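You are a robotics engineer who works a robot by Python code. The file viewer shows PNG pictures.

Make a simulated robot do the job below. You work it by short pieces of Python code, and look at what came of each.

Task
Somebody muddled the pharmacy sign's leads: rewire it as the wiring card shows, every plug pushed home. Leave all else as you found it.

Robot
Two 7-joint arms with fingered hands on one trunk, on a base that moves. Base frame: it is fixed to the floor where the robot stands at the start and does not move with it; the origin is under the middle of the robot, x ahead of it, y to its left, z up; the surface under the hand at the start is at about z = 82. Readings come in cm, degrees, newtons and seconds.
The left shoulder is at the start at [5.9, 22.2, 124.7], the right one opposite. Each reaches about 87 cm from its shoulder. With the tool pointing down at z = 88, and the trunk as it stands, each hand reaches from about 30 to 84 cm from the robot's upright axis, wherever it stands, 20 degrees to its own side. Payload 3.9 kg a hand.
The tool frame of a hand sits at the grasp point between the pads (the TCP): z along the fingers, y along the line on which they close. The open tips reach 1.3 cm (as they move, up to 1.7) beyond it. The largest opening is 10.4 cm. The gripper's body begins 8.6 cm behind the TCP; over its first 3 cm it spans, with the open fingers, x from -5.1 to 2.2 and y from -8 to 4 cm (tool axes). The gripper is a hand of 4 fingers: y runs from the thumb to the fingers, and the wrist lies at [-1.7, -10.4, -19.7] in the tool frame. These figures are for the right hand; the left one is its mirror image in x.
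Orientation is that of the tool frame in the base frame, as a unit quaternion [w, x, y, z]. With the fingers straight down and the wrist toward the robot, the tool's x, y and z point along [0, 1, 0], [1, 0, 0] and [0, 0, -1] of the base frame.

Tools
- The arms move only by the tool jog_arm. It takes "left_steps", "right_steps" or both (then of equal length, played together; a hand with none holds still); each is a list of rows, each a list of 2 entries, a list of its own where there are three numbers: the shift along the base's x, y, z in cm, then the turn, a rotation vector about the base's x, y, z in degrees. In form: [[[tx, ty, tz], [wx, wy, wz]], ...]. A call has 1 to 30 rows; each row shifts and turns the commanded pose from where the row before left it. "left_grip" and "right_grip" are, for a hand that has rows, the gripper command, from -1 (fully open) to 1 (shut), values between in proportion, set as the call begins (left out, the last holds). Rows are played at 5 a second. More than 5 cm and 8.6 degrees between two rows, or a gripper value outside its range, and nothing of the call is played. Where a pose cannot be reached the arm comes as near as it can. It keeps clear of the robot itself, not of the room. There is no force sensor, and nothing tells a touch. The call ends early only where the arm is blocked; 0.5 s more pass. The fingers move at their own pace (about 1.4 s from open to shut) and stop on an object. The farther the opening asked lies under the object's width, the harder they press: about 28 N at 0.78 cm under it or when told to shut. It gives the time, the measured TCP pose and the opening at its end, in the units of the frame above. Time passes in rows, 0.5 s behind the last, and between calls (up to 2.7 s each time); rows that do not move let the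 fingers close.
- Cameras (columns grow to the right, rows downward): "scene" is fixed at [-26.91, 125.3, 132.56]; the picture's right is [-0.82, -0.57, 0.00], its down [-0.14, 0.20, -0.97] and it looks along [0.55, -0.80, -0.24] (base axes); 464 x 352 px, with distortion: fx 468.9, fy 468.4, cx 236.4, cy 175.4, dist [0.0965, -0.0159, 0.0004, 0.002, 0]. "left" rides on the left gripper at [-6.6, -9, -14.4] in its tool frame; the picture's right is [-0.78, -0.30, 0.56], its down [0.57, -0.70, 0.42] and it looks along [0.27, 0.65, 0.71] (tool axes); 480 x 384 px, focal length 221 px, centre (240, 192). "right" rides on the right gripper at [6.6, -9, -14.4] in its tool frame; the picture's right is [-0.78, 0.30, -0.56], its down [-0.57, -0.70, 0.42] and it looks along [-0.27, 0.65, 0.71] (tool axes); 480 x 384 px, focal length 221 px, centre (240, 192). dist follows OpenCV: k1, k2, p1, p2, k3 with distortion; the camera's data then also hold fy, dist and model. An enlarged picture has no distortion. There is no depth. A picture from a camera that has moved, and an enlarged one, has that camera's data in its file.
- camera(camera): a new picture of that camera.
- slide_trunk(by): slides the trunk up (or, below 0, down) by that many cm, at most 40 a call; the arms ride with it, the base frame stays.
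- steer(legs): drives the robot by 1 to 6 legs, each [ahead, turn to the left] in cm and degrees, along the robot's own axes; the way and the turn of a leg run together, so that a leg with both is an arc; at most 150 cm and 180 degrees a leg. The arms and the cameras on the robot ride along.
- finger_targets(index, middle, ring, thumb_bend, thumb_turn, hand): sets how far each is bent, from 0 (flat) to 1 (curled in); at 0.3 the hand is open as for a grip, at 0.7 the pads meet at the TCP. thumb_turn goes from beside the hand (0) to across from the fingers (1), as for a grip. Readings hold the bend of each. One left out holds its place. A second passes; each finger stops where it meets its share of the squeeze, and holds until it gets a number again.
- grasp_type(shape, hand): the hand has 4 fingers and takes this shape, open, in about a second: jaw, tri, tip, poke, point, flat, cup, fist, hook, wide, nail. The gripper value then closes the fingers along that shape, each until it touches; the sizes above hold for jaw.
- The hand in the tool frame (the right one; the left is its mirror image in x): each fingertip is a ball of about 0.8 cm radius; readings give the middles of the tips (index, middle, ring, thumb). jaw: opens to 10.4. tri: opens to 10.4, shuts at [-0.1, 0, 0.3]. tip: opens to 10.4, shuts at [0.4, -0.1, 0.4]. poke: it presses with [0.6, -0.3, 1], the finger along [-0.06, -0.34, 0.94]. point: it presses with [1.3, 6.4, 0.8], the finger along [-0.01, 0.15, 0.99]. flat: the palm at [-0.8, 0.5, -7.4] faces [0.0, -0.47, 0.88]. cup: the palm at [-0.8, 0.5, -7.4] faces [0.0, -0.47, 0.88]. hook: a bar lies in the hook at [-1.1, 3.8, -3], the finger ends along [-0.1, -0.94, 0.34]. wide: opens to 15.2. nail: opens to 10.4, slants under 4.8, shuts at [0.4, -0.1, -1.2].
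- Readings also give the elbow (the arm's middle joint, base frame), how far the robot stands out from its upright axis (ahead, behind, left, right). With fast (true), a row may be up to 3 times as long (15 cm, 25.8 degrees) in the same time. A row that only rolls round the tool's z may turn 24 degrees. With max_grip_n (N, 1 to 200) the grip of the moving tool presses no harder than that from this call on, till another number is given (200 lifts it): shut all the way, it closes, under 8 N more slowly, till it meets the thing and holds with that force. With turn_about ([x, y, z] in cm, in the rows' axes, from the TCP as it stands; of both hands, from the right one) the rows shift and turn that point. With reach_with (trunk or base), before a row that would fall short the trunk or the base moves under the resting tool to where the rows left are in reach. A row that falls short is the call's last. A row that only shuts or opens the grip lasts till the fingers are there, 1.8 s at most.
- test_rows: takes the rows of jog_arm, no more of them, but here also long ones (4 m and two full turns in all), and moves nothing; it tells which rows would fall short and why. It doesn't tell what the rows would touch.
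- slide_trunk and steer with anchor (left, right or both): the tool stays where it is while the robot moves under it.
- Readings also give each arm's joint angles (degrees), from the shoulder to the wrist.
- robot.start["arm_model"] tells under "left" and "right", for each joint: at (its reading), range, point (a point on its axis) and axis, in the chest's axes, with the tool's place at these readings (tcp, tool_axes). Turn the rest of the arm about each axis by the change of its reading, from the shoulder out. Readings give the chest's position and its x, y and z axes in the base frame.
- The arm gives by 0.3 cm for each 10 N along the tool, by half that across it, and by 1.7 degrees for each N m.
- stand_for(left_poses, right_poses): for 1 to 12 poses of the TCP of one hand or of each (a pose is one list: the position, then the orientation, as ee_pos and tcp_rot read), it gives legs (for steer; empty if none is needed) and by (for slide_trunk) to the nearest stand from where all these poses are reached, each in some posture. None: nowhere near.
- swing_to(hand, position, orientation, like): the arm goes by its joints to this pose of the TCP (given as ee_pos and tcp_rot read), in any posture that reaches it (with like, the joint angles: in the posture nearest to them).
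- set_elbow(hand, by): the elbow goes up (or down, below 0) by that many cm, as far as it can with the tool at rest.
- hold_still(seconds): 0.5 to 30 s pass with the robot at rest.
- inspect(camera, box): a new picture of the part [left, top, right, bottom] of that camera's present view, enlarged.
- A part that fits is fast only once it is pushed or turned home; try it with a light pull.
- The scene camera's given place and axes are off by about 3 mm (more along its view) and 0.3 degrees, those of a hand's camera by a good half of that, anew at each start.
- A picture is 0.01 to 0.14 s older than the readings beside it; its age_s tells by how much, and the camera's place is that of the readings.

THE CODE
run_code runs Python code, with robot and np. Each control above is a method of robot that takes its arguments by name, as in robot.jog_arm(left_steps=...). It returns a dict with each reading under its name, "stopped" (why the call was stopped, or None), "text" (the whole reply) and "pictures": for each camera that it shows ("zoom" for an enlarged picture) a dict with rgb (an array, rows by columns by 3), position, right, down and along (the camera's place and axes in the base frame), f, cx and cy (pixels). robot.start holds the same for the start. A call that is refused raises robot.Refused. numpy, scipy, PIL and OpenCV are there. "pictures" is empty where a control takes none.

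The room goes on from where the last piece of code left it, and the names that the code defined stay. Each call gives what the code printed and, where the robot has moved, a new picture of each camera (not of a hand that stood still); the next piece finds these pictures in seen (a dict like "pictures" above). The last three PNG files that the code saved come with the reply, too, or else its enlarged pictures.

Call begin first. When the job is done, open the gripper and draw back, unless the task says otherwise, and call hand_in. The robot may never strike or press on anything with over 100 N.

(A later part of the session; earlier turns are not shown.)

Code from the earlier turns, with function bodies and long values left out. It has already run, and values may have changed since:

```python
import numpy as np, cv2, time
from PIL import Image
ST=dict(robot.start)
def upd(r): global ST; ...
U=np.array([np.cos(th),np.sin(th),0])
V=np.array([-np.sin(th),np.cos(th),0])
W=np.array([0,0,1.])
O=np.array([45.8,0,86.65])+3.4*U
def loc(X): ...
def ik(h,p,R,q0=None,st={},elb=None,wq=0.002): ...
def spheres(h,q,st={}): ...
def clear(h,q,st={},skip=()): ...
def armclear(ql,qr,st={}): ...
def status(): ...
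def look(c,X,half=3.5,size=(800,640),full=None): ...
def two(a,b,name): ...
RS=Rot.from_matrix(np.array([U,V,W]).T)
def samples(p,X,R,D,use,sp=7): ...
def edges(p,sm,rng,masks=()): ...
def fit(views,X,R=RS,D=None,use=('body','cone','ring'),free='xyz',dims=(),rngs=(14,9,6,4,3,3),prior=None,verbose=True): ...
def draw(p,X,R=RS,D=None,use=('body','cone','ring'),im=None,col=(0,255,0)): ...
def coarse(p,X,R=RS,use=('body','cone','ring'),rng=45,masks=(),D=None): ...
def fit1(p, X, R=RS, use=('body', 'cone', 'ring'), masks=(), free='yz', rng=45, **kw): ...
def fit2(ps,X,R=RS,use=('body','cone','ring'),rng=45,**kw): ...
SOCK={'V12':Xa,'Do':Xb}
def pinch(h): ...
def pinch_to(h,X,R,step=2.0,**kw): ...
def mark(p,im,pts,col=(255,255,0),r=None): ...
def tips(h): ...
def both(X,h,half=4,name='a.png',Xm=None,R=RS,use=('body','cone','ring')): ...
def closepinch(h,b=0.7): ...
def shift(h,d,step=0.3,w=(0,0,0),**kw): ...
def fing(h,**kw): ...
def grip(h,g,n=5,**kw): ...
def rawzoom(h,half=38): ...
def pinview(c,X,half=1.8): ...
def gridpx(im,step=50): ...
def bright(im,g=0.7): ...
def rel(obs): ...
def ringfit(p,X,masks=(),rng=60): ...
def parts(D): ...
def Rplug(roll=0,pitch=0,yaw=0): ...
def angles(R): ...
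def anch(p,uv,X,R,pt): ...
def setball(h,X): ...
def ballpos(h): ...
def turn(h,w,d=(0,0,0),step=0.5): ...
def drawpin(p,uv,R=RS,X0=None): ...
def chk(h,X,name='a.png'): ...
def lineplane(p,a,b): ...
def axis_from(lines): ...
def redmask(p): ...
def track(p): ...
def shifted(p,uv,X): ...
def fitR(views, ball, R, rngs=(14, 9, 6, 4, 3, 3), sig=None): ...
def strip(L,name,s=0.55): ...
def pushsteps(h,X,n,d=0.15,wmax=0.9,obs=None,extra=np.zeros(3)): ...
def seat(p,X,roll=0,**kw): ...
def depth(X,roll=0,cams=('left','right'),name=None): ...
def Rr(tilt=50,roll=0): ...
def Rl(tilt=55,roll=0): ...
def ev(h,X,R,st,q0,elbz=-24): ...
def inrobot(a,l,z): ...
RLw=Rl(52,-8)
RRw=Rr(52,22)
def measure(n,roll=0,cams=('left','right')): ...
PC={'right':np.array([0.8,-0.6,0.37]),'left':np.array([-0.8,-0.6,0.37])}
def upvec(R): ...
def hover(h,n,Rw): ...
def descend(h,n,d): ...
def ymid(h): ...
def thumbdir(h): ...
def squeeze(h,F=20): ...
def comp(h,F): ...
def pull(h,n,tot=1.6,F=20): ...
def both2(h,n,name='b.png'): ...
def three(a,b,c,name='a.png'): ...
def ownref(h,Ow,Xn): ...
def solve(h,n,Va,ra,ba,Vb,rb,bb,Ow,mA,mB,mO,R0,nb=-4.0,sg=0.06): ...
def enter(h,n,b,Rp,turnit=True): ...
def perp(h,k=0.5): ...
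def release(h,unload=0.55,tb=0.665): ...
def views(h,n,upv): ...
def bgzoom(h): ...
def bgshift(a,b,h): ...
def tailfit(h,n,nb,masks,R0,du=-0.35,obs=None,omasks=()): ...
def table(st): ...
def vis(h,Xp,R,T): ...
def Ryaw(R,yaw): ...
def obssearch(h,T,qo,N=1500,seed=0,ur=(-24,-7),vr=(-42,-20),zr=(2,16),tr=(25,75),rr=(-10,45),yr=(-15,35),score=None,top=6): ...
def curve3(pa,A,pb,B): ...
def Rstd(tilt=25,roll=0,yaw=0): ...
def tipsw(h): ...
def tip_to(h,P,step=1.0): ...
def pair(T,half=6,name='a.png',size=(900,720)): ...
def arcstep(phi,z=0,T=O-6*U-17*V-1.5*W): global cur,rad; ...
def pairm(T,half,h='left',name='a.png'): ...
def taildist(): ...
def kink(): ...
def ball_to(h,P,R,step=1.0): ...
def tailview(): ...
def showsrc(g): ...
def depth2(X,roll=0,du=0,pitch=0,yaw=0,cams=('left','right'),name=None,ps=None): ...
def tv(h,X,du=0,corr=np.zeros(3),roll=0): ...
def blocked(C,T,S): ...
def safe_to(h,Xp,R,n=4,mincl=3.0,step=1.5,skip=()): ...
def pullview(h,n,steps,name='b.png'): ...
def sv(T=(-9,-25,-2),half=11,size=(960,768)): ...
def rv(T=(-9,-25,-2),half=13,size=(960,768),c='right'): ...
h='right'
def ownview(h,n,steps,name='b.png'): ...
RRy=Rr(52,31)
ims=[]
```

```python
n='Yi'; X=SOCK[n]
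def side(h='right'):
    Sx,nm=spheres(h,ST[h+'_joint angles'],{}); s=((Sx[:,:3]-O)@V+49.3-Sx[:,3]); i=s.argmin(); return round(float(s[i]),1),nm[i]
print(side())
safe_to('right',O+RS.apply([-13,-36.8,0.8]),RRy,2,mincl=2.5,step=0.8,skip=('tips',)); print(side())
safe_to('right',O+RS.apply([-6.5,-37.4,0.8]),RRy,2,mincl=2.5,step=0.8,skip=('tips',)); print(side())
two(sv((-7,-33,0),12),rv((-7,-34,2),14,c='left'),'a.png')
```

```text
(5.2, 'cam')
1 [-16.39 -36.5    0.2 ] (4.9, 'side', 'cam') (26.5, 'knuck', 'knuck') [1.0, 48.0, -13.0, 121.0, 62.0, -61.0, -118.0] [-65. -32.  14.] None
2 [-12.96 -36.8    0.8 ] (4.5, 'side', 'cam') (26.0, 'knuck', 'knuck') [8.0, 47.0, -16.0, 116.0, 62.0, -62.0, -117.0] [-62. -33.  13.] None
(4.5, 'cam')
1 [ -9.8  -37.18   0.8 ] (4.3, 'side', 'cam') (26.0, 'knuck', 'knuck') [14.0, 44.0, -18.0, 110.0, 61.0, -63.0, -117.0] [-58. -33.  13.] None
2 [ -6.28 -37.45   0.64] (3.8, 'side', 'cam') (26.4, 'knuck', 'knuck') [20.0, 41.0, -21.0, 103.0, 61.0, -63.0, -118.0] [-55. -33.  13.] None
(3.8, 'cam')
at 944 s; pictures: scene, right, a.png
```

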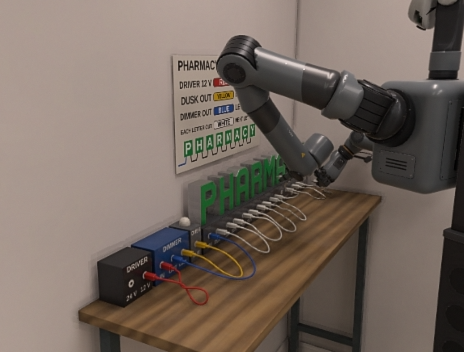

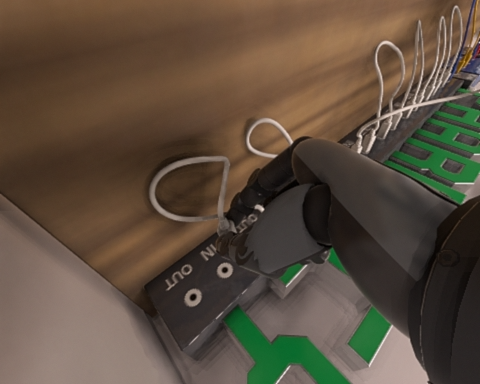

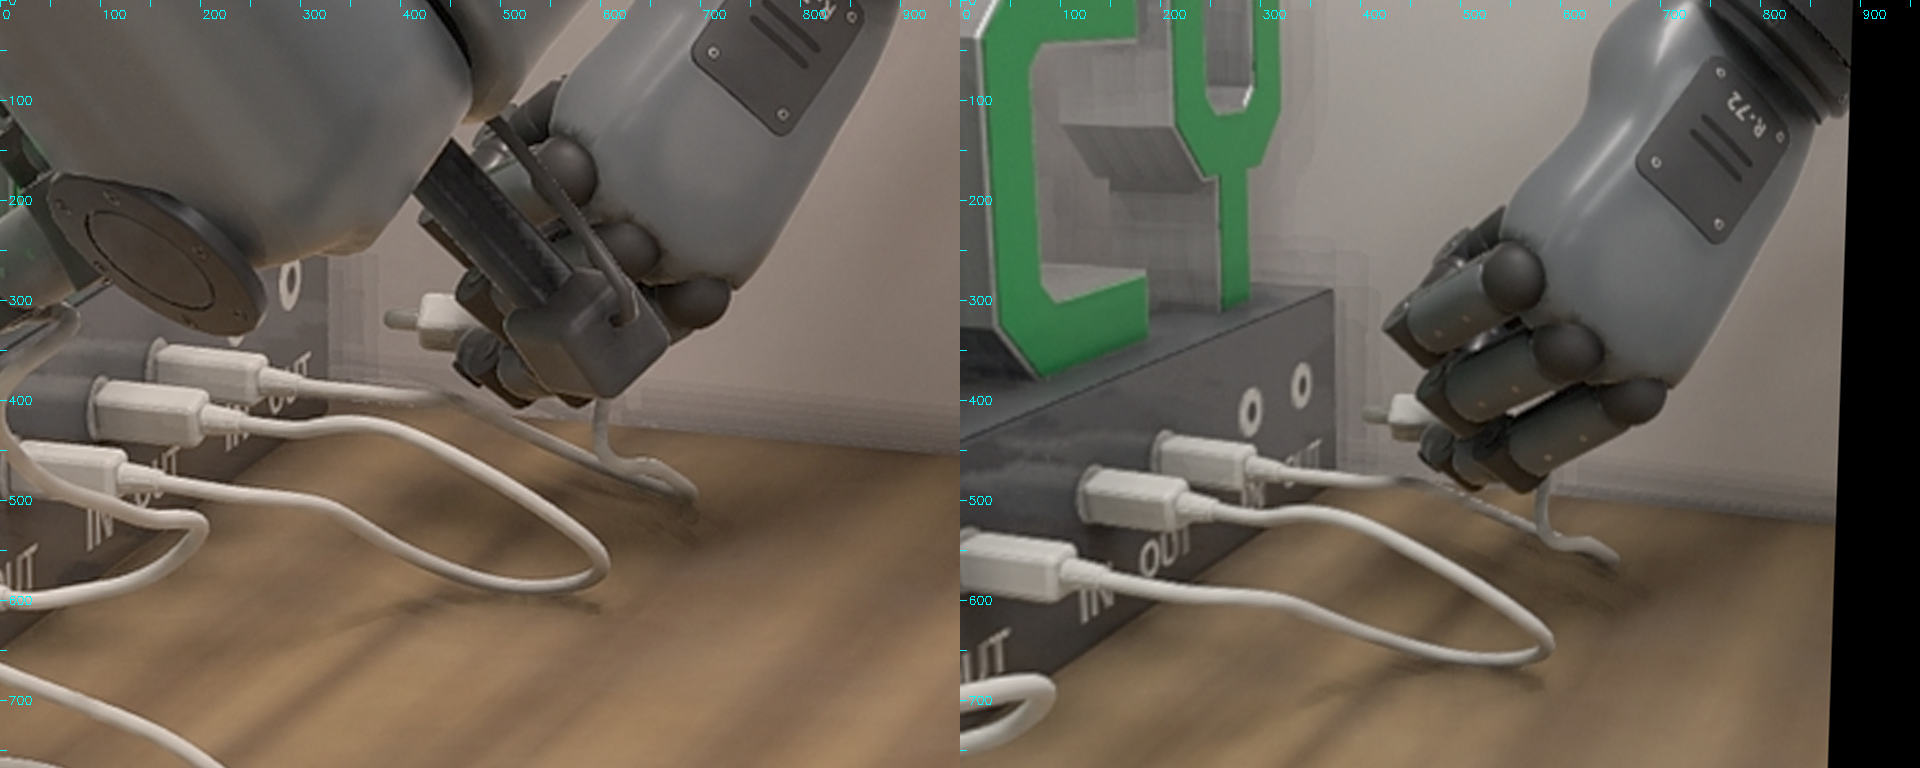

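```python
safe_to('left',O+RS.apply([-8,-8,9]),RLw,3,mincl=3,step=1.0)
r=upd(robot.set_elbow(hand='left',by=-15)); print(ST['left_joint angles'],loc(np.array(ST['left_elbow'])),loc(pinch('left'))); status()
safe_to('left',O+RS.apply([-7,-16,7]),RLw,3,mincl=3,step=1.0)
two(sv((-7,-25,2),14),rv((-4,-35,0),7,c='left'),'a.png')
```

```text
1 [-8.11 -1.86  9.67] (8.5, 'letters', 'curl') (23.5, 'knuck', 'knuck') [100.0, 67.0, -136.0, 141.0, -21.0, -65.0, 72.0] [-10.  34.  43.] None
2 [-7.81 -5.02  9.11] (8.3, 'rail', 'tips') (20.3, 'knuck', 'knuck') [94.0, 63.0, -126.0, 138.0, -16.0, -66.0, 68.0] [-9. 33. 41.] None
3 [-8.02 -7.95  9.09] (8.4, 'rail', 'tips') (17.6, 'knuck', 'knuck') [94.0, 57.0, -123.0, 134.0, -10.0, -67.0, 67.0] [-8. 30. 40.] None
[51.3, 58.1, -83.2, 133.8, -12.4, -66.5, 33.9] [-11.06  36.58  24.8 ] [-7.94 -7.97  9.11]
clear L (8.3, 'rail', 'tips') R (3.7, 'side', 'cam') arms (17.6, 'knuck', 'knuck')
1 [ -7.76 -10.66   8.19] (7.6, 'letters', 'upper') (14.8, 'knuck', 'knuck') [52.0, 52.0, -84.0, 128.0, -12.0, -67.0, 34.0] [-11.  34.  24.] None
2 [ -7.2  -13.34   7.83] (6.9, 'letters', 'upper') (12.1, 'knuck', 'knuck') [54.0, 47.0, -83.0, 123.0, -11.0, -68.0, 34.0] [-11.  31.  23.] None
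3 [ -7.12 -16.05   7.01] (6.7, 'rail', 'tips') (9.3, 'knuck', 'knuck') [56.0, 42.0, -84.0, 117.0, -11.0, -67.0, 34.0] [-10.  29.  22.] None
at 952 s; pictures: scene, left, a.png
```

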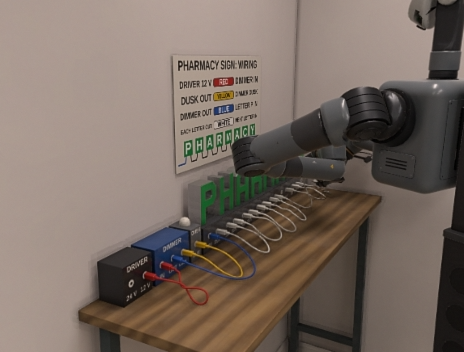

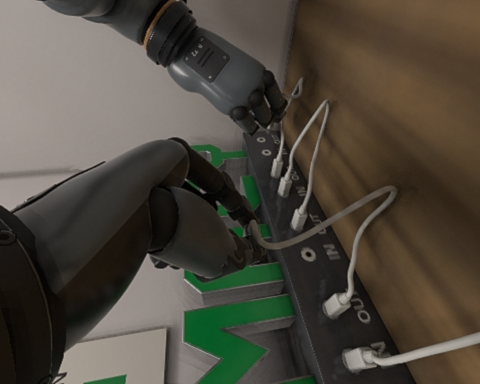

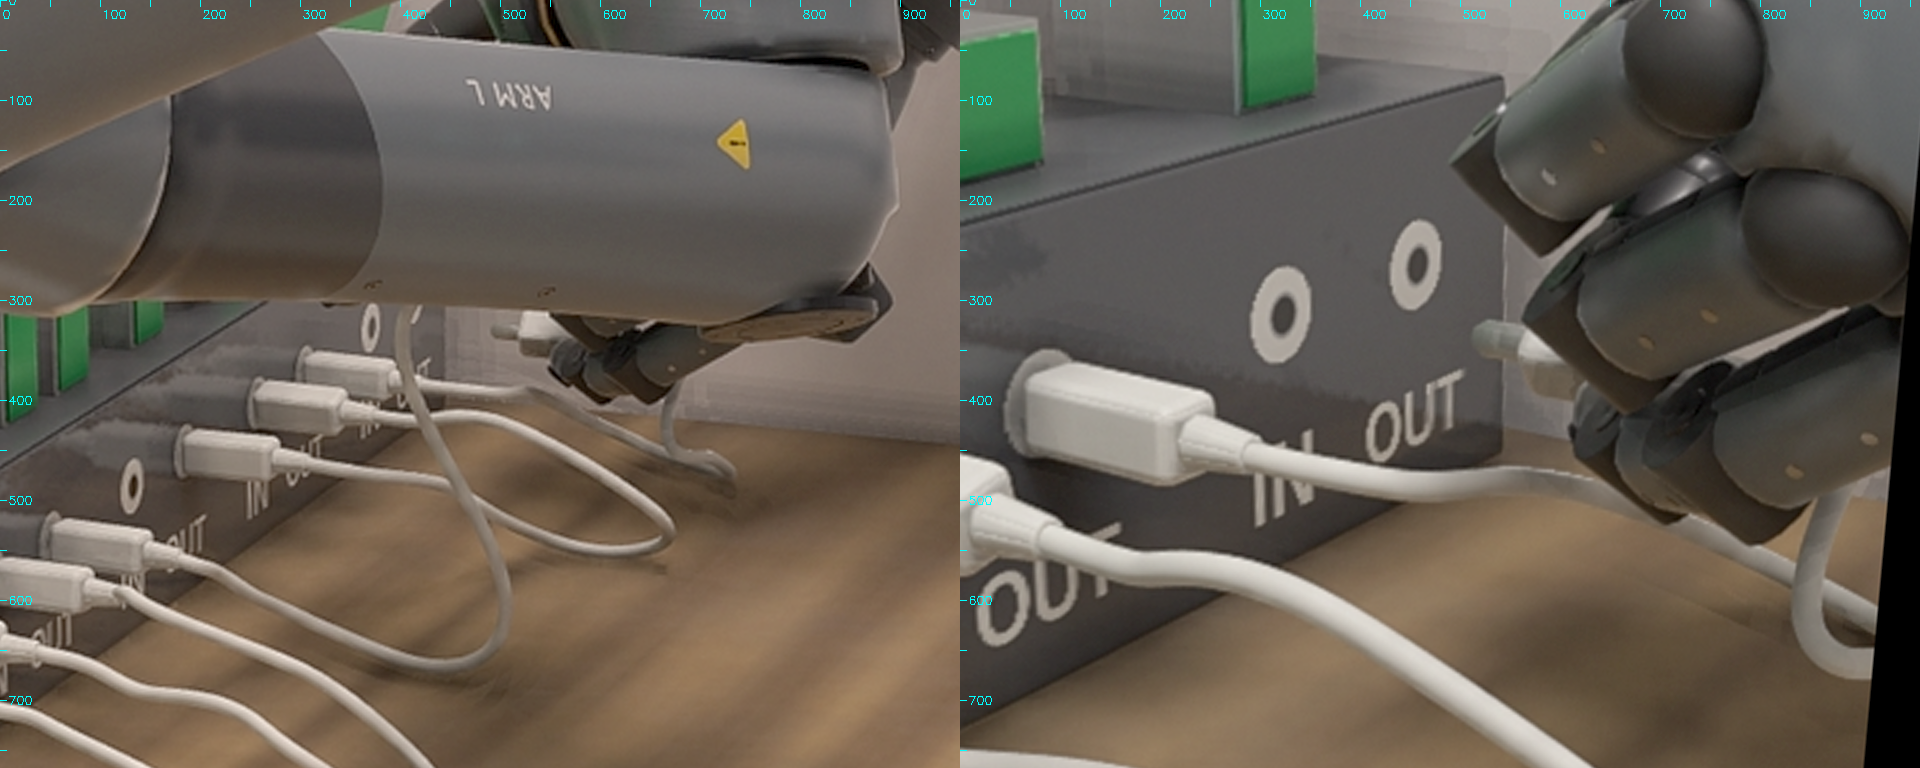

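```python
r=upd(robot.set_elbow(hand='left',by=-7)); print(ST['left_joint angles'],loc(np.array(ST['left_elbow'])),loc(pinch('left'))); status()
ball_to('right',X-2.2*U+0.3*W,RRy,step=0.5); print(loc(ballpos('right')),side())
ball_to('right',X-1.4*U,RRy,step=0.4); print(loc(ballpos('right')),side())
upd(robot.hold_still(seconds=1))
two(sv((-3,-34,0),6),rv((-2,-35,0),5,c='left'),'b.png')
UPL=RS.apply([2.5,-2.0,10.0])
Va,Vb,Ow=views('right',n,UPL)
```

```text
[40.7, 35.4, -71.0, 115.9, -14.5, -65.8, 19.1] [-14.63  29.34  15.8 ] [ -7.13 -16.03   7.  ]
clear L (6.7, 'rail', 'tips') R (3.7, 'side', 'cam') arms (9.3, 'knuck', 'knuck')
[ -1.64 -37.12   0.22] (4.1, 'cam')
[ -0.84 -37.42  -0.13] (4.0, 'cam')
left pinch [ -4.44 -17.92  17.25] tips [-0.76, 1.05, 0.4] [-0.29, -1.08, 0.29] 0.74
clear L (6.0, 'letters', 'tips') R (2.1, 'rail', 'curl') arms (12.0, 'knuck', 'fore')
left pinch [ -7.12 -15.9    7.12] tips [-0.76, 1.05, 0.4] [-0.29, -1.08, 0.29] 0.74
at 960 s; pictures: scene, right, b.png, a.png
```

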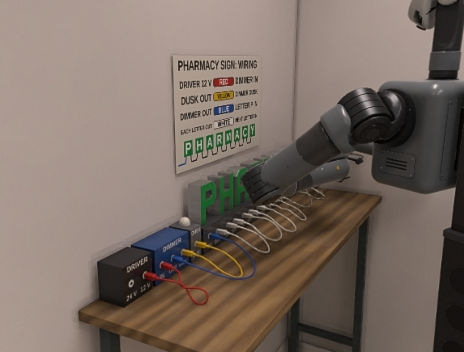

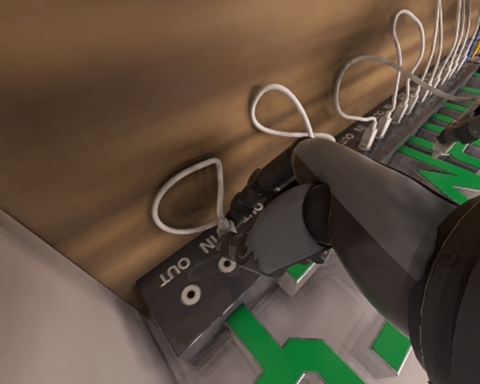

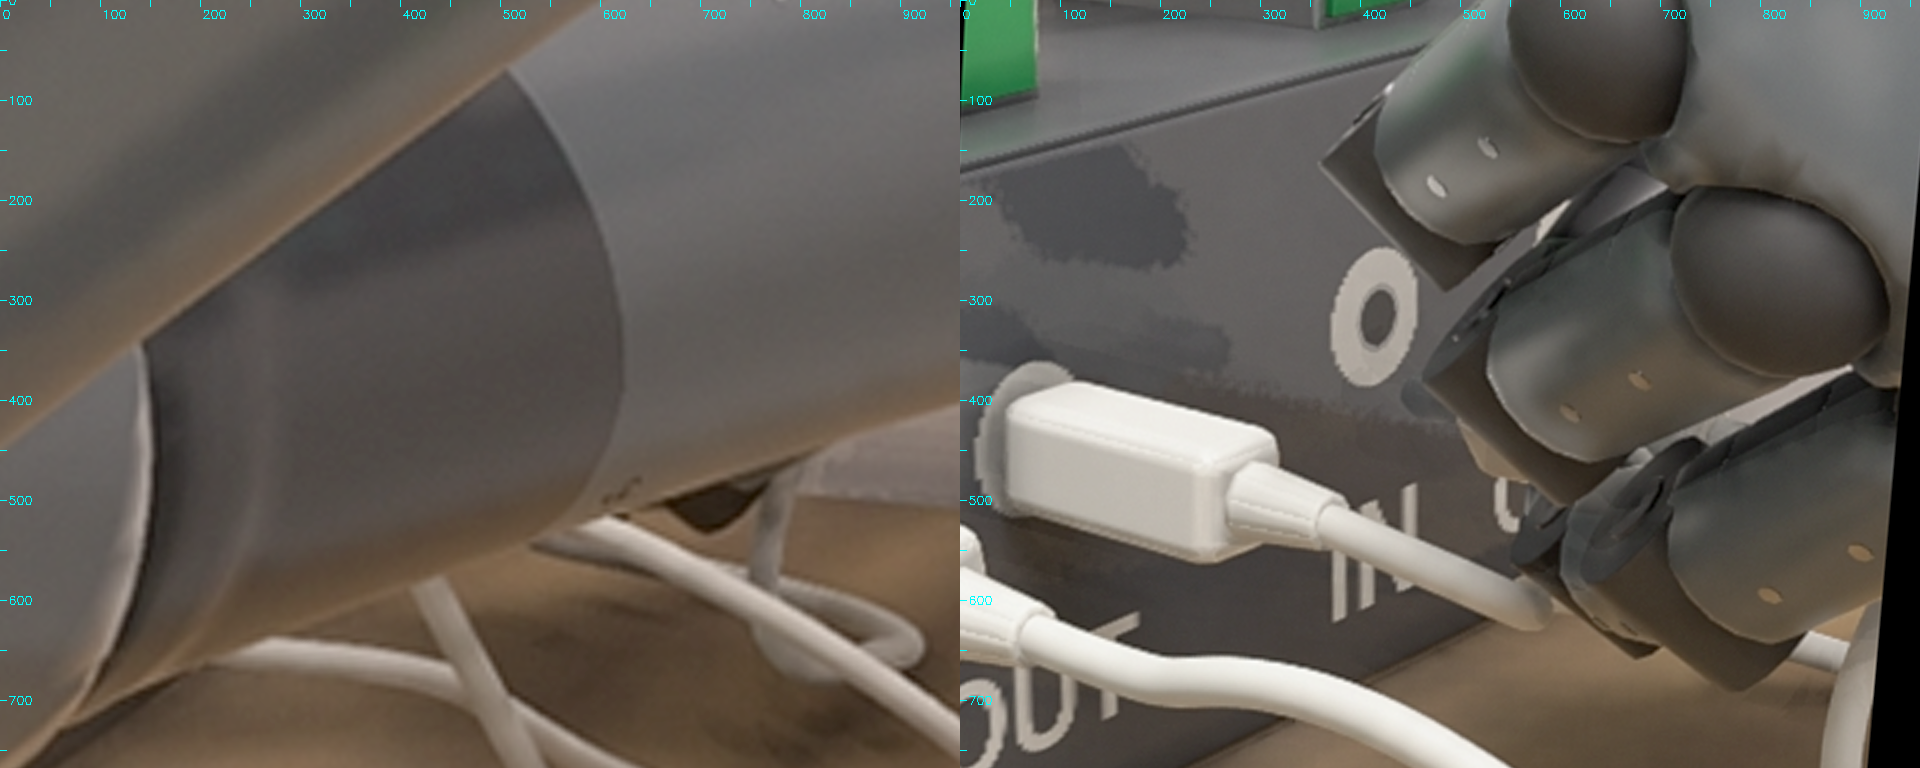

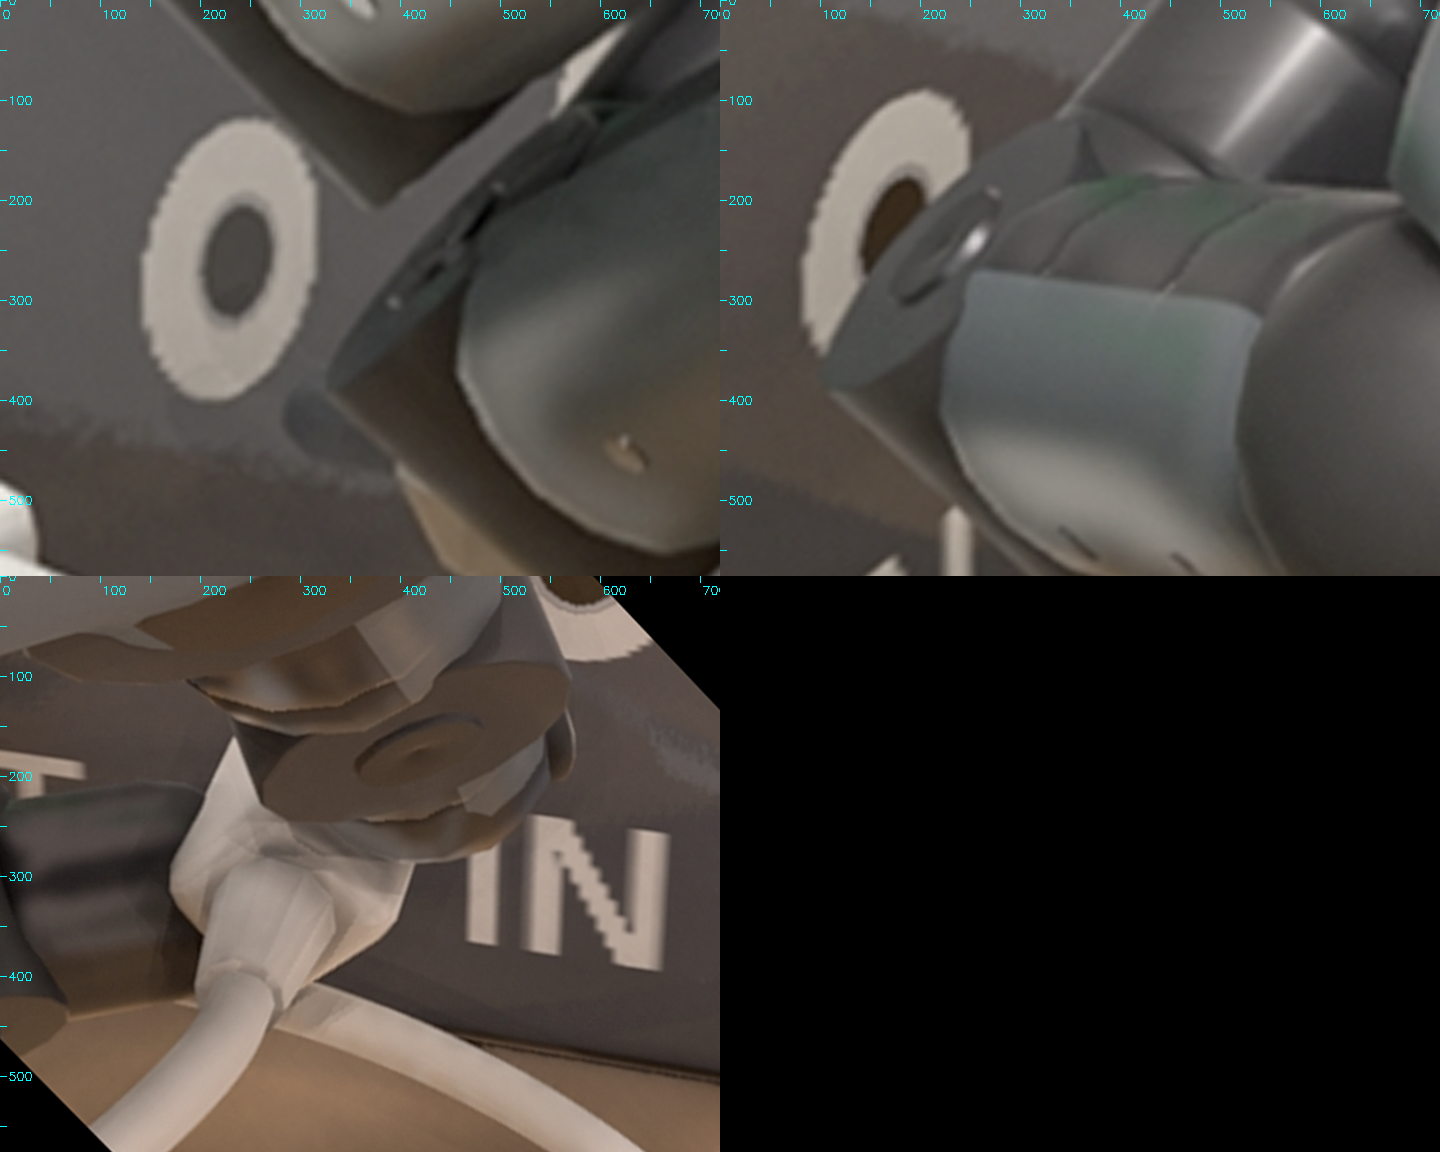

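```python
setball('right',ballpos('right')-0.65*thumbdir('right'))
ball_to('right',X-1.4*U,RRy,step=0.3); print(loc(ballpos('right')),side())
qr=np.array(ST['right_joint angles']); T=X-0.5*U; Mt=O+RS.apply([-3,-11.9,-0.3])
rs=np.random.RandomState(2); cand=[]
for i in range(20000):
    u,v,z,t,ro,y=[rs.uniform(*a) for a in ((-12,-2),(-27,-8),(5,20),(0,55),(-25,25),(-60,5))]
    R=Ryaw(Rl(t,ro),y); Xp=O+u*U+v*V+z*W
    if np.linalg.norm(Xp-Mt)>19.5: continue
    m,C=vis('left',Xp,R,T)
    if m<10: continue
    d=RS.inv().apply(C-T); az=np.degrees(np.arcsin(-d[0]/np.linalg.norm(d))); el=np.degrees(np.arctan2(d[2],d[1]))
    if az>17 or az<7: continue
    dev=np.degrees((R*RLw.inv()).magnitude())
    cand.append((el-0.25*dev,(u,v,z,t,ro,y),Xp,R,d,az,el,dev))
cand.sort(key=lambda c:-c[0]); print(len(cand)); outs=[]
for s,par,Xp,R,d,az,el,dev in cand[:300]:
    q,e,pts=ik('left',Xp-R.apply(PC['left']),R,ST['left_joint angles'])
    if e>0.1: continue
    cl=clear('left',q); ac=armclear(q,qr)
    if cl[0]<4 or ac[0]<4: continue
    outs.append((Xp,R)); print(round(s),np.round(par).tolist(),'cam',d.round(0),'az',round(az),'el',round(el),'dev',round(dev),cl,ac,q.round(0).tolist())
    if len(outs)>=8: break
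```

```text
ball in tool [-0.71  0.06  2.3 ]
[ -0.61 -37.32  -0.27] (3.5, 'cam')
1544
41 [-5.0, -15.0, 18.0, 3.0, 23.0, 4.0] cam [-11.  24.  34.] az 15 el 55 dev 58 (4.3, 'letters', 'curl') (14.6, 'knuck', 'wrist') [63.0, 17.0, -35.0, 88.0, 54.0, -107.0, 0.0]
38 [-3.0, -16.0, 17.0, 9.0, 11.0, -0.0] cam [-11.  27.  33.] az 15 el 50 dev 47 (4.5, 'letters', 'tips') (15.7, 'knuck', 'wrist') [58.0, 24.0, -36.0, 98.0, 55.0, -95.0, -4.0]
38 [-2.0, -14.0, 18.0, 23.0, 12.0, -5.0] cam [-13.  30.  31.] az 17 el 46 dev 35 (4.5, 'letters', 'tips') (16.3, 'knuck', 'wrist') [58.0, 31.0, -42.0, 107.0, 50.0, -90.0, -10.0]
37 [-4.0, -13.0, 18.0, 8.0, 17.0, -1.0] cam [-12.  28.  34.] az 15 el 50 dev 51 (5.3, 'letters', 'curl') (16.8, 'knuck', 'wrist') [59.0, 24.0, -35.0, 100.0, 57.0, -103.0, -4.0]
37 [-3.0, -17.0, 18.0, 15.0, 2.0, -7.0] cam [-11.  29.  31.] az 14 el 47 dev 39 (4.5, 'letters', 'tips') (15.6, 'knuck', 'wrist') [56.0, 29.0, -37.0, 103.0, 56.0, -82.0, -11.0]
37 [-4.0, -13.0, 16.0, 15.0, 20.0, -5.0] cam [-13.  28.  31.] az 17 el 48 dev 46 (4.0, 'letters', 'curl') (15.2, 'knuck', 'wrist') [59.0, 25.0, -40.0, 101.0, 53.0, -100.0, -9.0]
36 [-3.0, -13.0, 17.0, 9.0, 9.0, 5.0] cam [-12.  29.  32.] az 15 el 48 dev 46 (4.4, 'letters', 'tips') (17.8, 'knuck', 'wrist') [55.0, 28.0, -35.0, 105.0, 53.0, -94.0, 1.0]
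36 [-2.0, -18.0, 17.0, 31.0, 9.0, -18.0] cam [-12.  29.  28.] az 17 el 44 dev 32 (4.0, 'letters', 'tips') (13.1, 'knuck', 'wrist') [59.0, 33.0, -47.0, 107.0, 50.0, -78.0, -21.0]
at 961 s; pictures: scene, right
```

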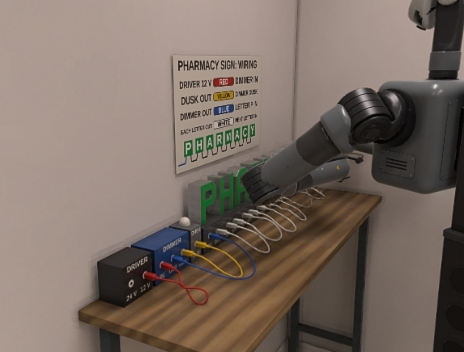

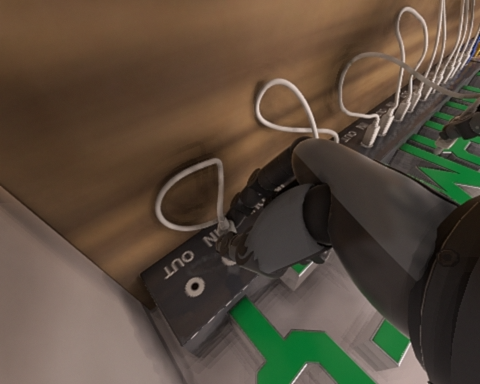

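```python
Va=pinview('left',X-0.9*U,2.0)
XH=O+RS.apply([-4,-15,17]); RH=Ryaw(Rl(22,8),-8)
safe_to('left',O+RS.apply([-7,-15.5,13]),Rl(38,0),2,mincl=3,step=1.2)
safe_to('left',XH,RH,2,mincl=3,step=1.2)
Vb=pinview('left',X-0.9*U,2.0); Vs=pinview('scene',X-0.9*U,2.6); Ow=look('right',ballpos('right')-2.0*U,2.6,size=(720,576))
Image.fromarray(np.vstack([np.hstack([gridpx(bright(p['rgb'],0.75)) for p in r_]) for r_ in ((Va,Vb),(Vs,Ow))])).save('a.png')
```

```text
1 [ -7.17 -15.7   10.03] (7.2, 'letters', 'curl') (11.7, 'knuck', 'wrist') [45.0, 36.0, -66.0, 120.0, 2.0, -72.0, 13.0] [-13.  28.  18.] None
2 [ -7.07 -15.73  13.26] (6.7, 'letters', 'upper') (12.4, 'knuck', 'wrist') [50.0, 36.0, -59.0, 121.0, 20.0, -77.0, 9.0] [-12.  27.  20.] None
1 [ -5.44 -15.07  14.82] (5.9, 'letters', 'tips') (13.7, 'knuck', 'wrist') [54.0, 37.0, -52.0, 118.0, 37.0, -78.0, 1.0] [-11.  27.  22.] None
2 [ -3.74 -15.32  17.  ] (5.0, 'letters', 'tips') (14.9, 'knuck', 'wrist') [60.0, 36.0, -47.0, 110.0, 55.0, -81.0, -6.0] [-10.  25.  25.] None
at 965 s; pictures: scene, left, a.png
```

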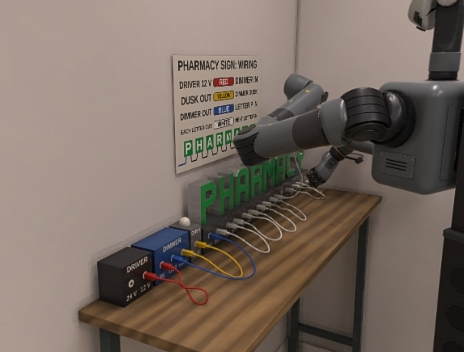

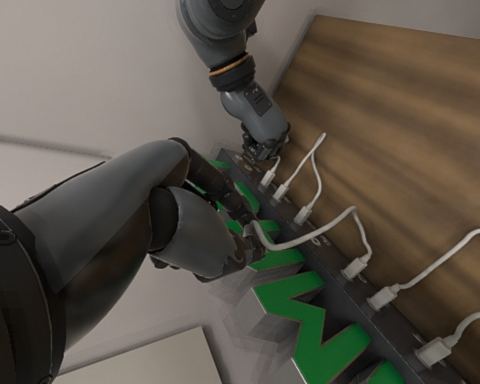

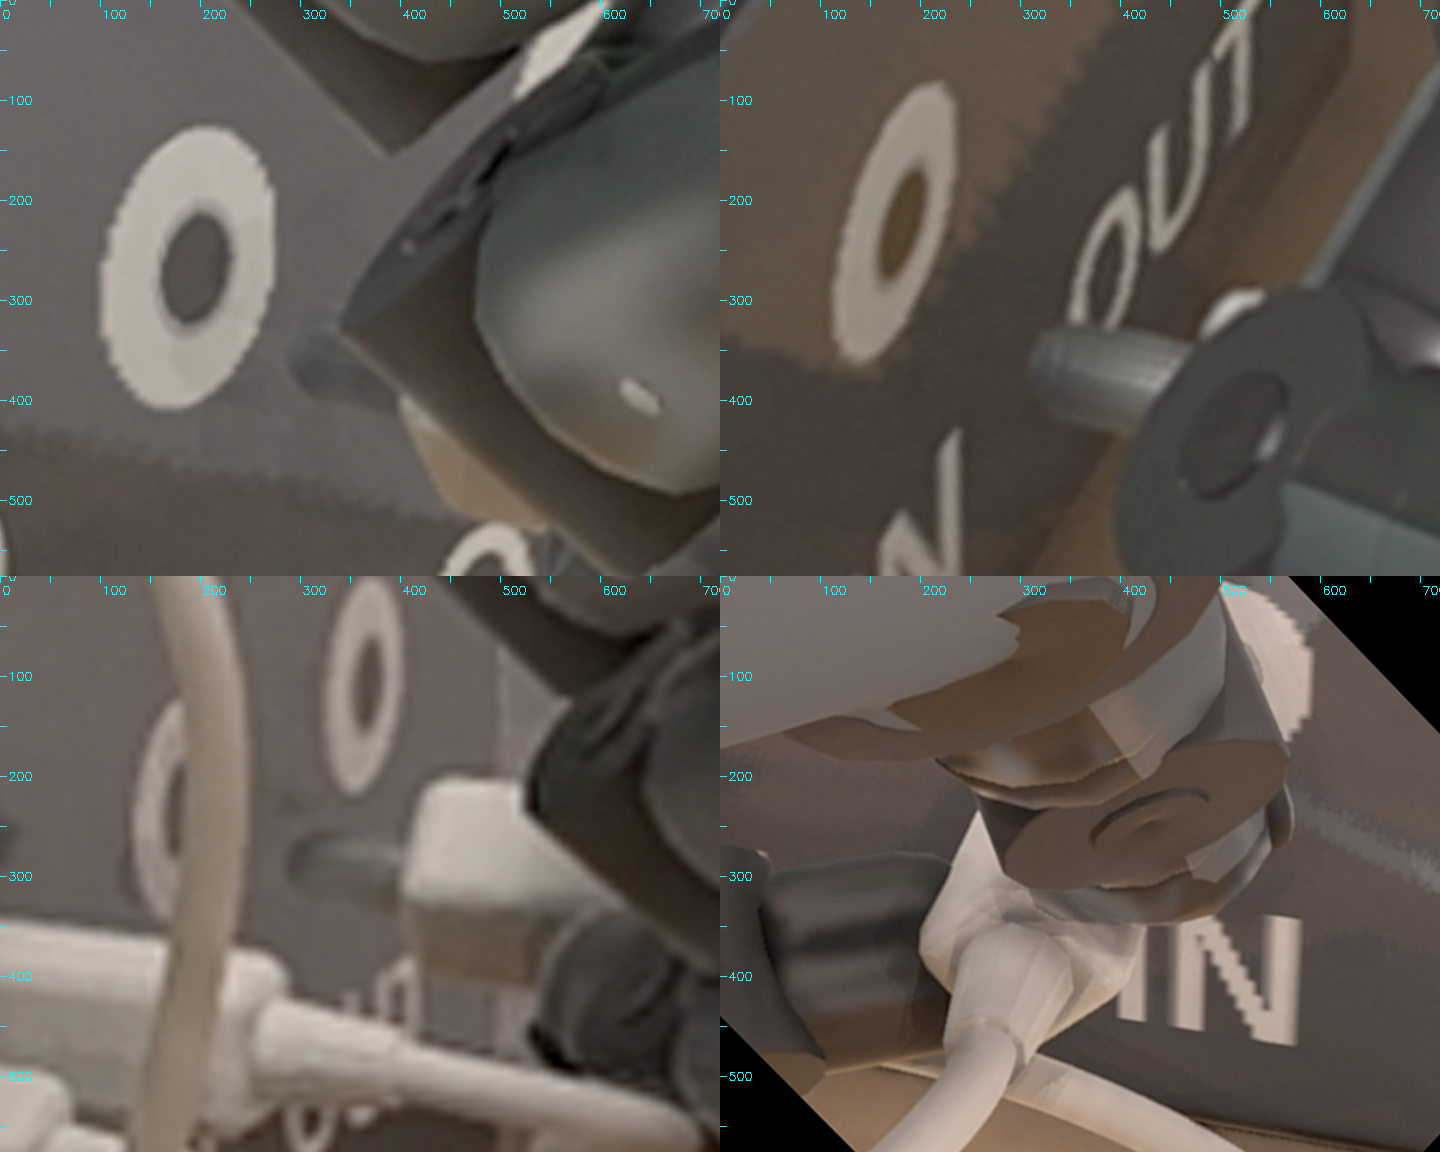

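```python
Xr=X+0.2*U
obs=[(Va,(188,267),(328,364),Xr),(Vb,(174,223),(352,368),Xr),(Vs,(173,235),(323,290),Xr)]
print(rel(obs[:2]),rel(obs[1:]),rel(obs))
e=rel(obs); ball=Xr+RS.apply(e)
# own camera correction from the Y OUT ring
Xo=X-4.0*V
q=look('right',Xo,2.5,size=(720,576)); Y=fit1(q,Xo,use=('ring',),rng=70)[0]; dd=Xo-Y; a=(Xo-q['position']); a/=np.linalg.norm(a); dd=dd-a*(dd@a); print('corr',RS.inv().apply(dd))
O2=dict(Ow); O2['position']=Ow['position']+dd
mA=[[(335,330),(400,240),(720,0),(720,576),(600,576)]]
mB=[[(390,576),(400,450),(480,330),(560,280),(720,0),(720,576)]]
mS=[[(520,230),(560,120),(720,0),(720,576),(520,576),(540,400),(620,330)],[(0,340),(280,380),(720,520),(720,576),(0,576)]]
mO=[[(0,0),(720,0),(720,330),(430,352),(300,325),(255,235),(0,235)],[(150,576),(225,465),(300,470),(330,500),(300,576)]]
vw=[(shifted(Va,(188,267),Xr),('body','pin'),mA,0.02),(shifted(Vb,(174,223),Xr),('pin',),mB,0.02),(shifted(Vs,(173,235),Xr),('body','pin'),mS,0.02),(O2,('body','cone'),mO,0.05)]
b,Rp,im=fitR(vw,ball,Rplug(-31,0,0))
Image.fromarray(np.vstack([im[:,:1440],im[:,1440:]])).save('a.png'); print(RS.inv().apply(b-Xr))
```

```text
res [0.005, 0.005]
res [0.017, 0.017]
res [0.026, 0.02, 0.028]
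[-1.29  0.45 -0.24] [-1.34  0.53 -0.16] [-1.33  0.49 -0.2 ]
res [0.026, 0.02, 0.028]
fit loc [  0.6  -41.39  -0.13] rot [0. 0. 0.] n 101 med 0.51 {}
corr [-0.04  0.09 -0.07]
ball moved [-0.02 -0.02 -0.02] {'yaw': np.float64(1.2), 'pitch_down': np.float64(1.3)} roll -33.5 shifts [[0.04, -0.02], [-0.0, 0.0], [-0.02, 0.01], [-0.05, 0.05]] med 0.62
[-1.35  0.47 -0.22]
at 965 s; pictures: a.png
```

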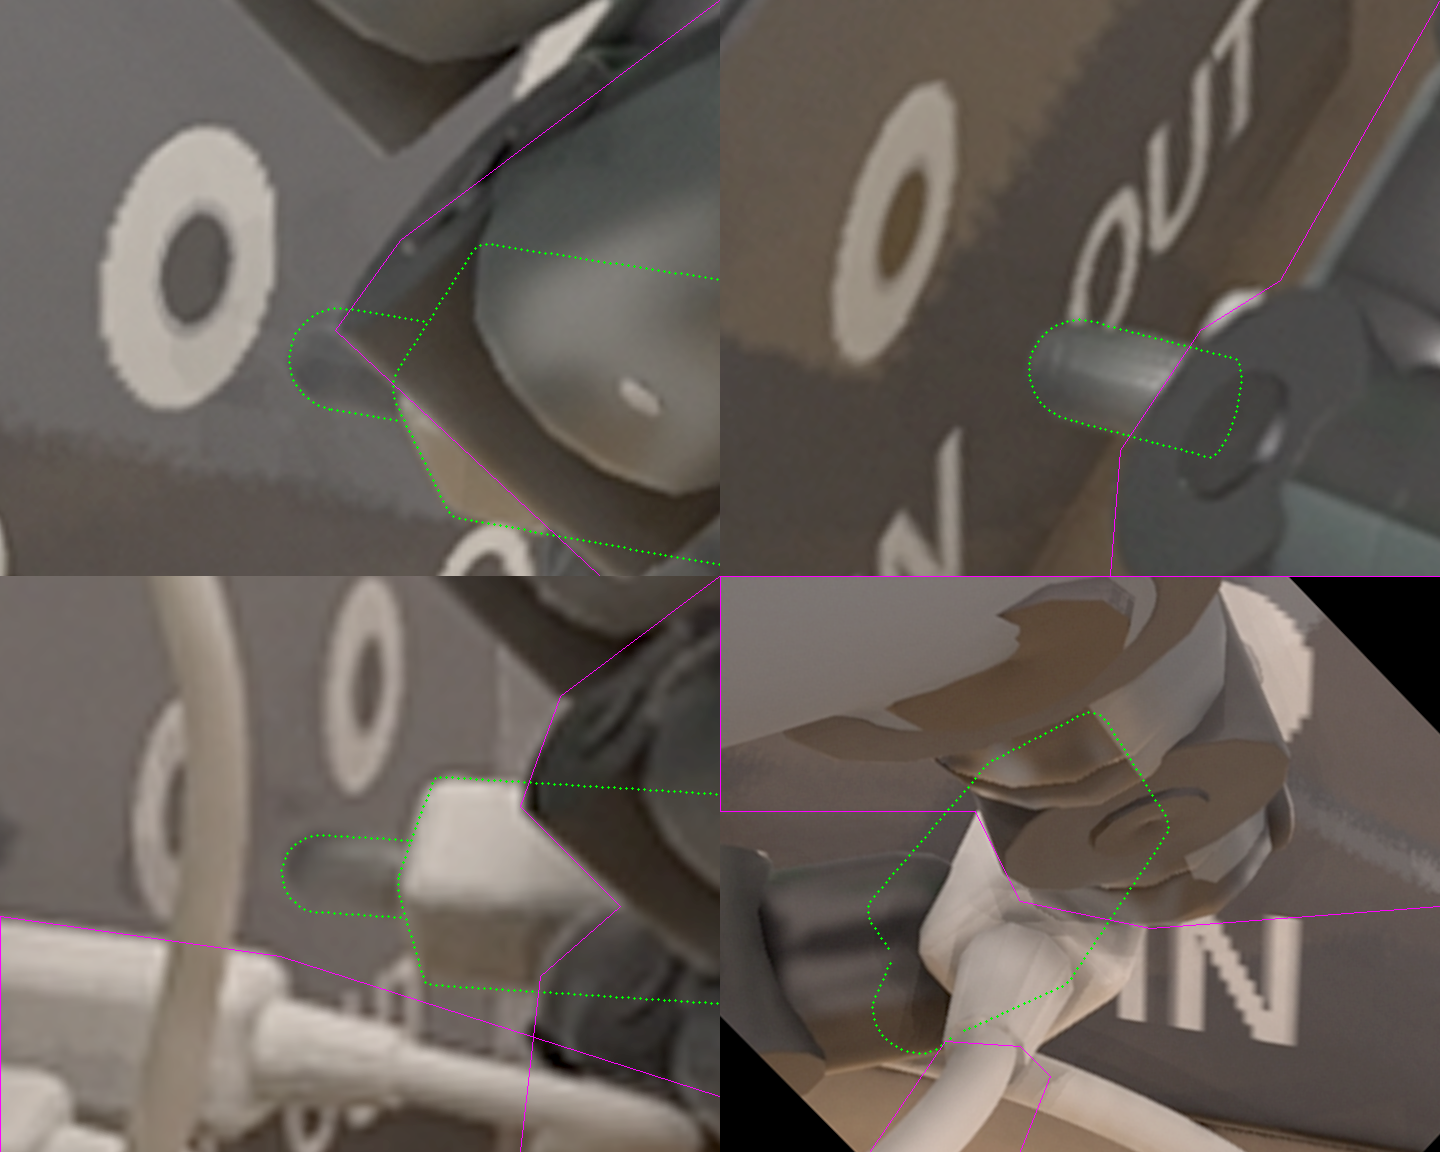

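```python
b,Rp,im=fitR(vw,ball,Rplug(-33,2,8))
Image.fromarray(np.vstack([im[:,:1440],im[:,1440:]])).save('a.png'); print(RS.inv().apply(b-Xr))
```

```text
ball moved [ 0.04 -0.04 -0.1 ] {'yaw': np.float64(7.1), 'pitch_down': np.float64(3.1)} roll -34.3 shifts [[-0.0, -0.01], [0.02, -0.01], [-0.03, 0.01], [-0.02, 0.05]] med 0.56
[-1.28  0.45 -0.3 ]
at 965 s; pictures: a.png
```

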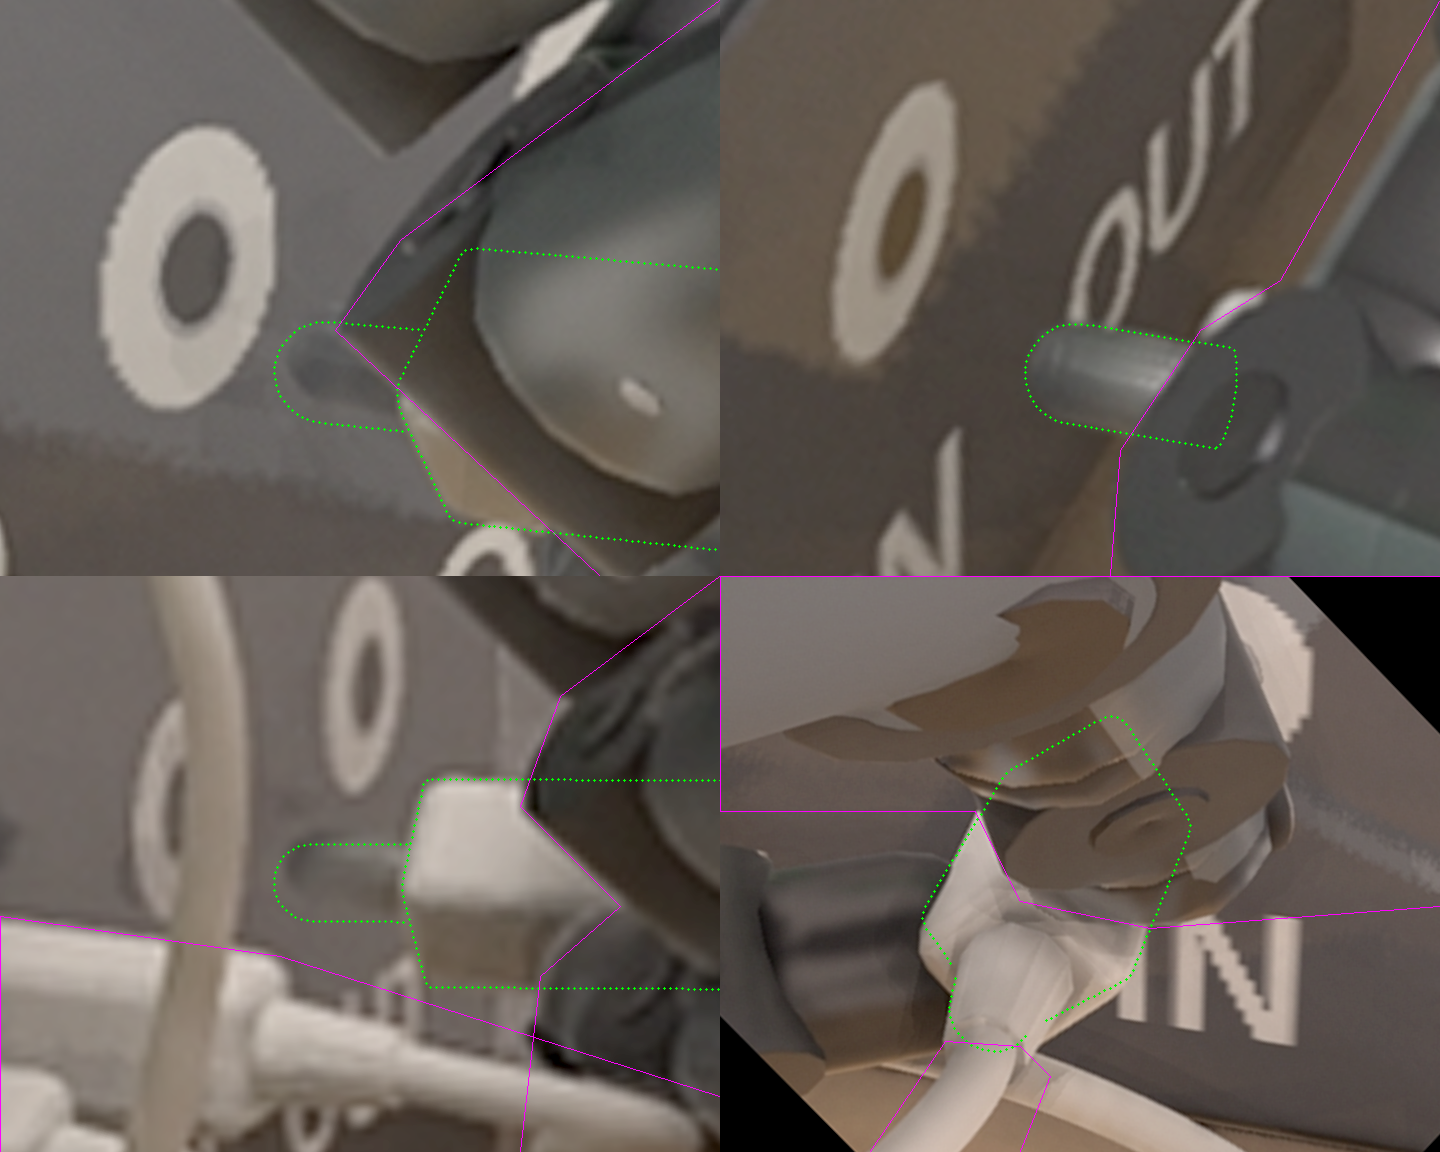

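```python
b,Rp,im=fitR(vw,ball,Rplug(-34,-1.5,7),rngs=(9,6,4,3,3))
Image.fromarray(np.vstack([im[:,:1440],im[:,1440:]])).save('a.png'); print(RS.inv().apply(b-Xr))
```

```text
ball moved [-0.01  0.03  0.01] {'yaw': np.float64(7.5), 'pitch_down': np.float64(-1.4)} roll -40.1 shifts [[-0.0, -0.01], [0.01, 0.0], [-0.08, 0.0], [-0.01, 0.05]] med 0.41
[-1.34  0.52 -0.19]
at 965 s; pictures: a.png
```

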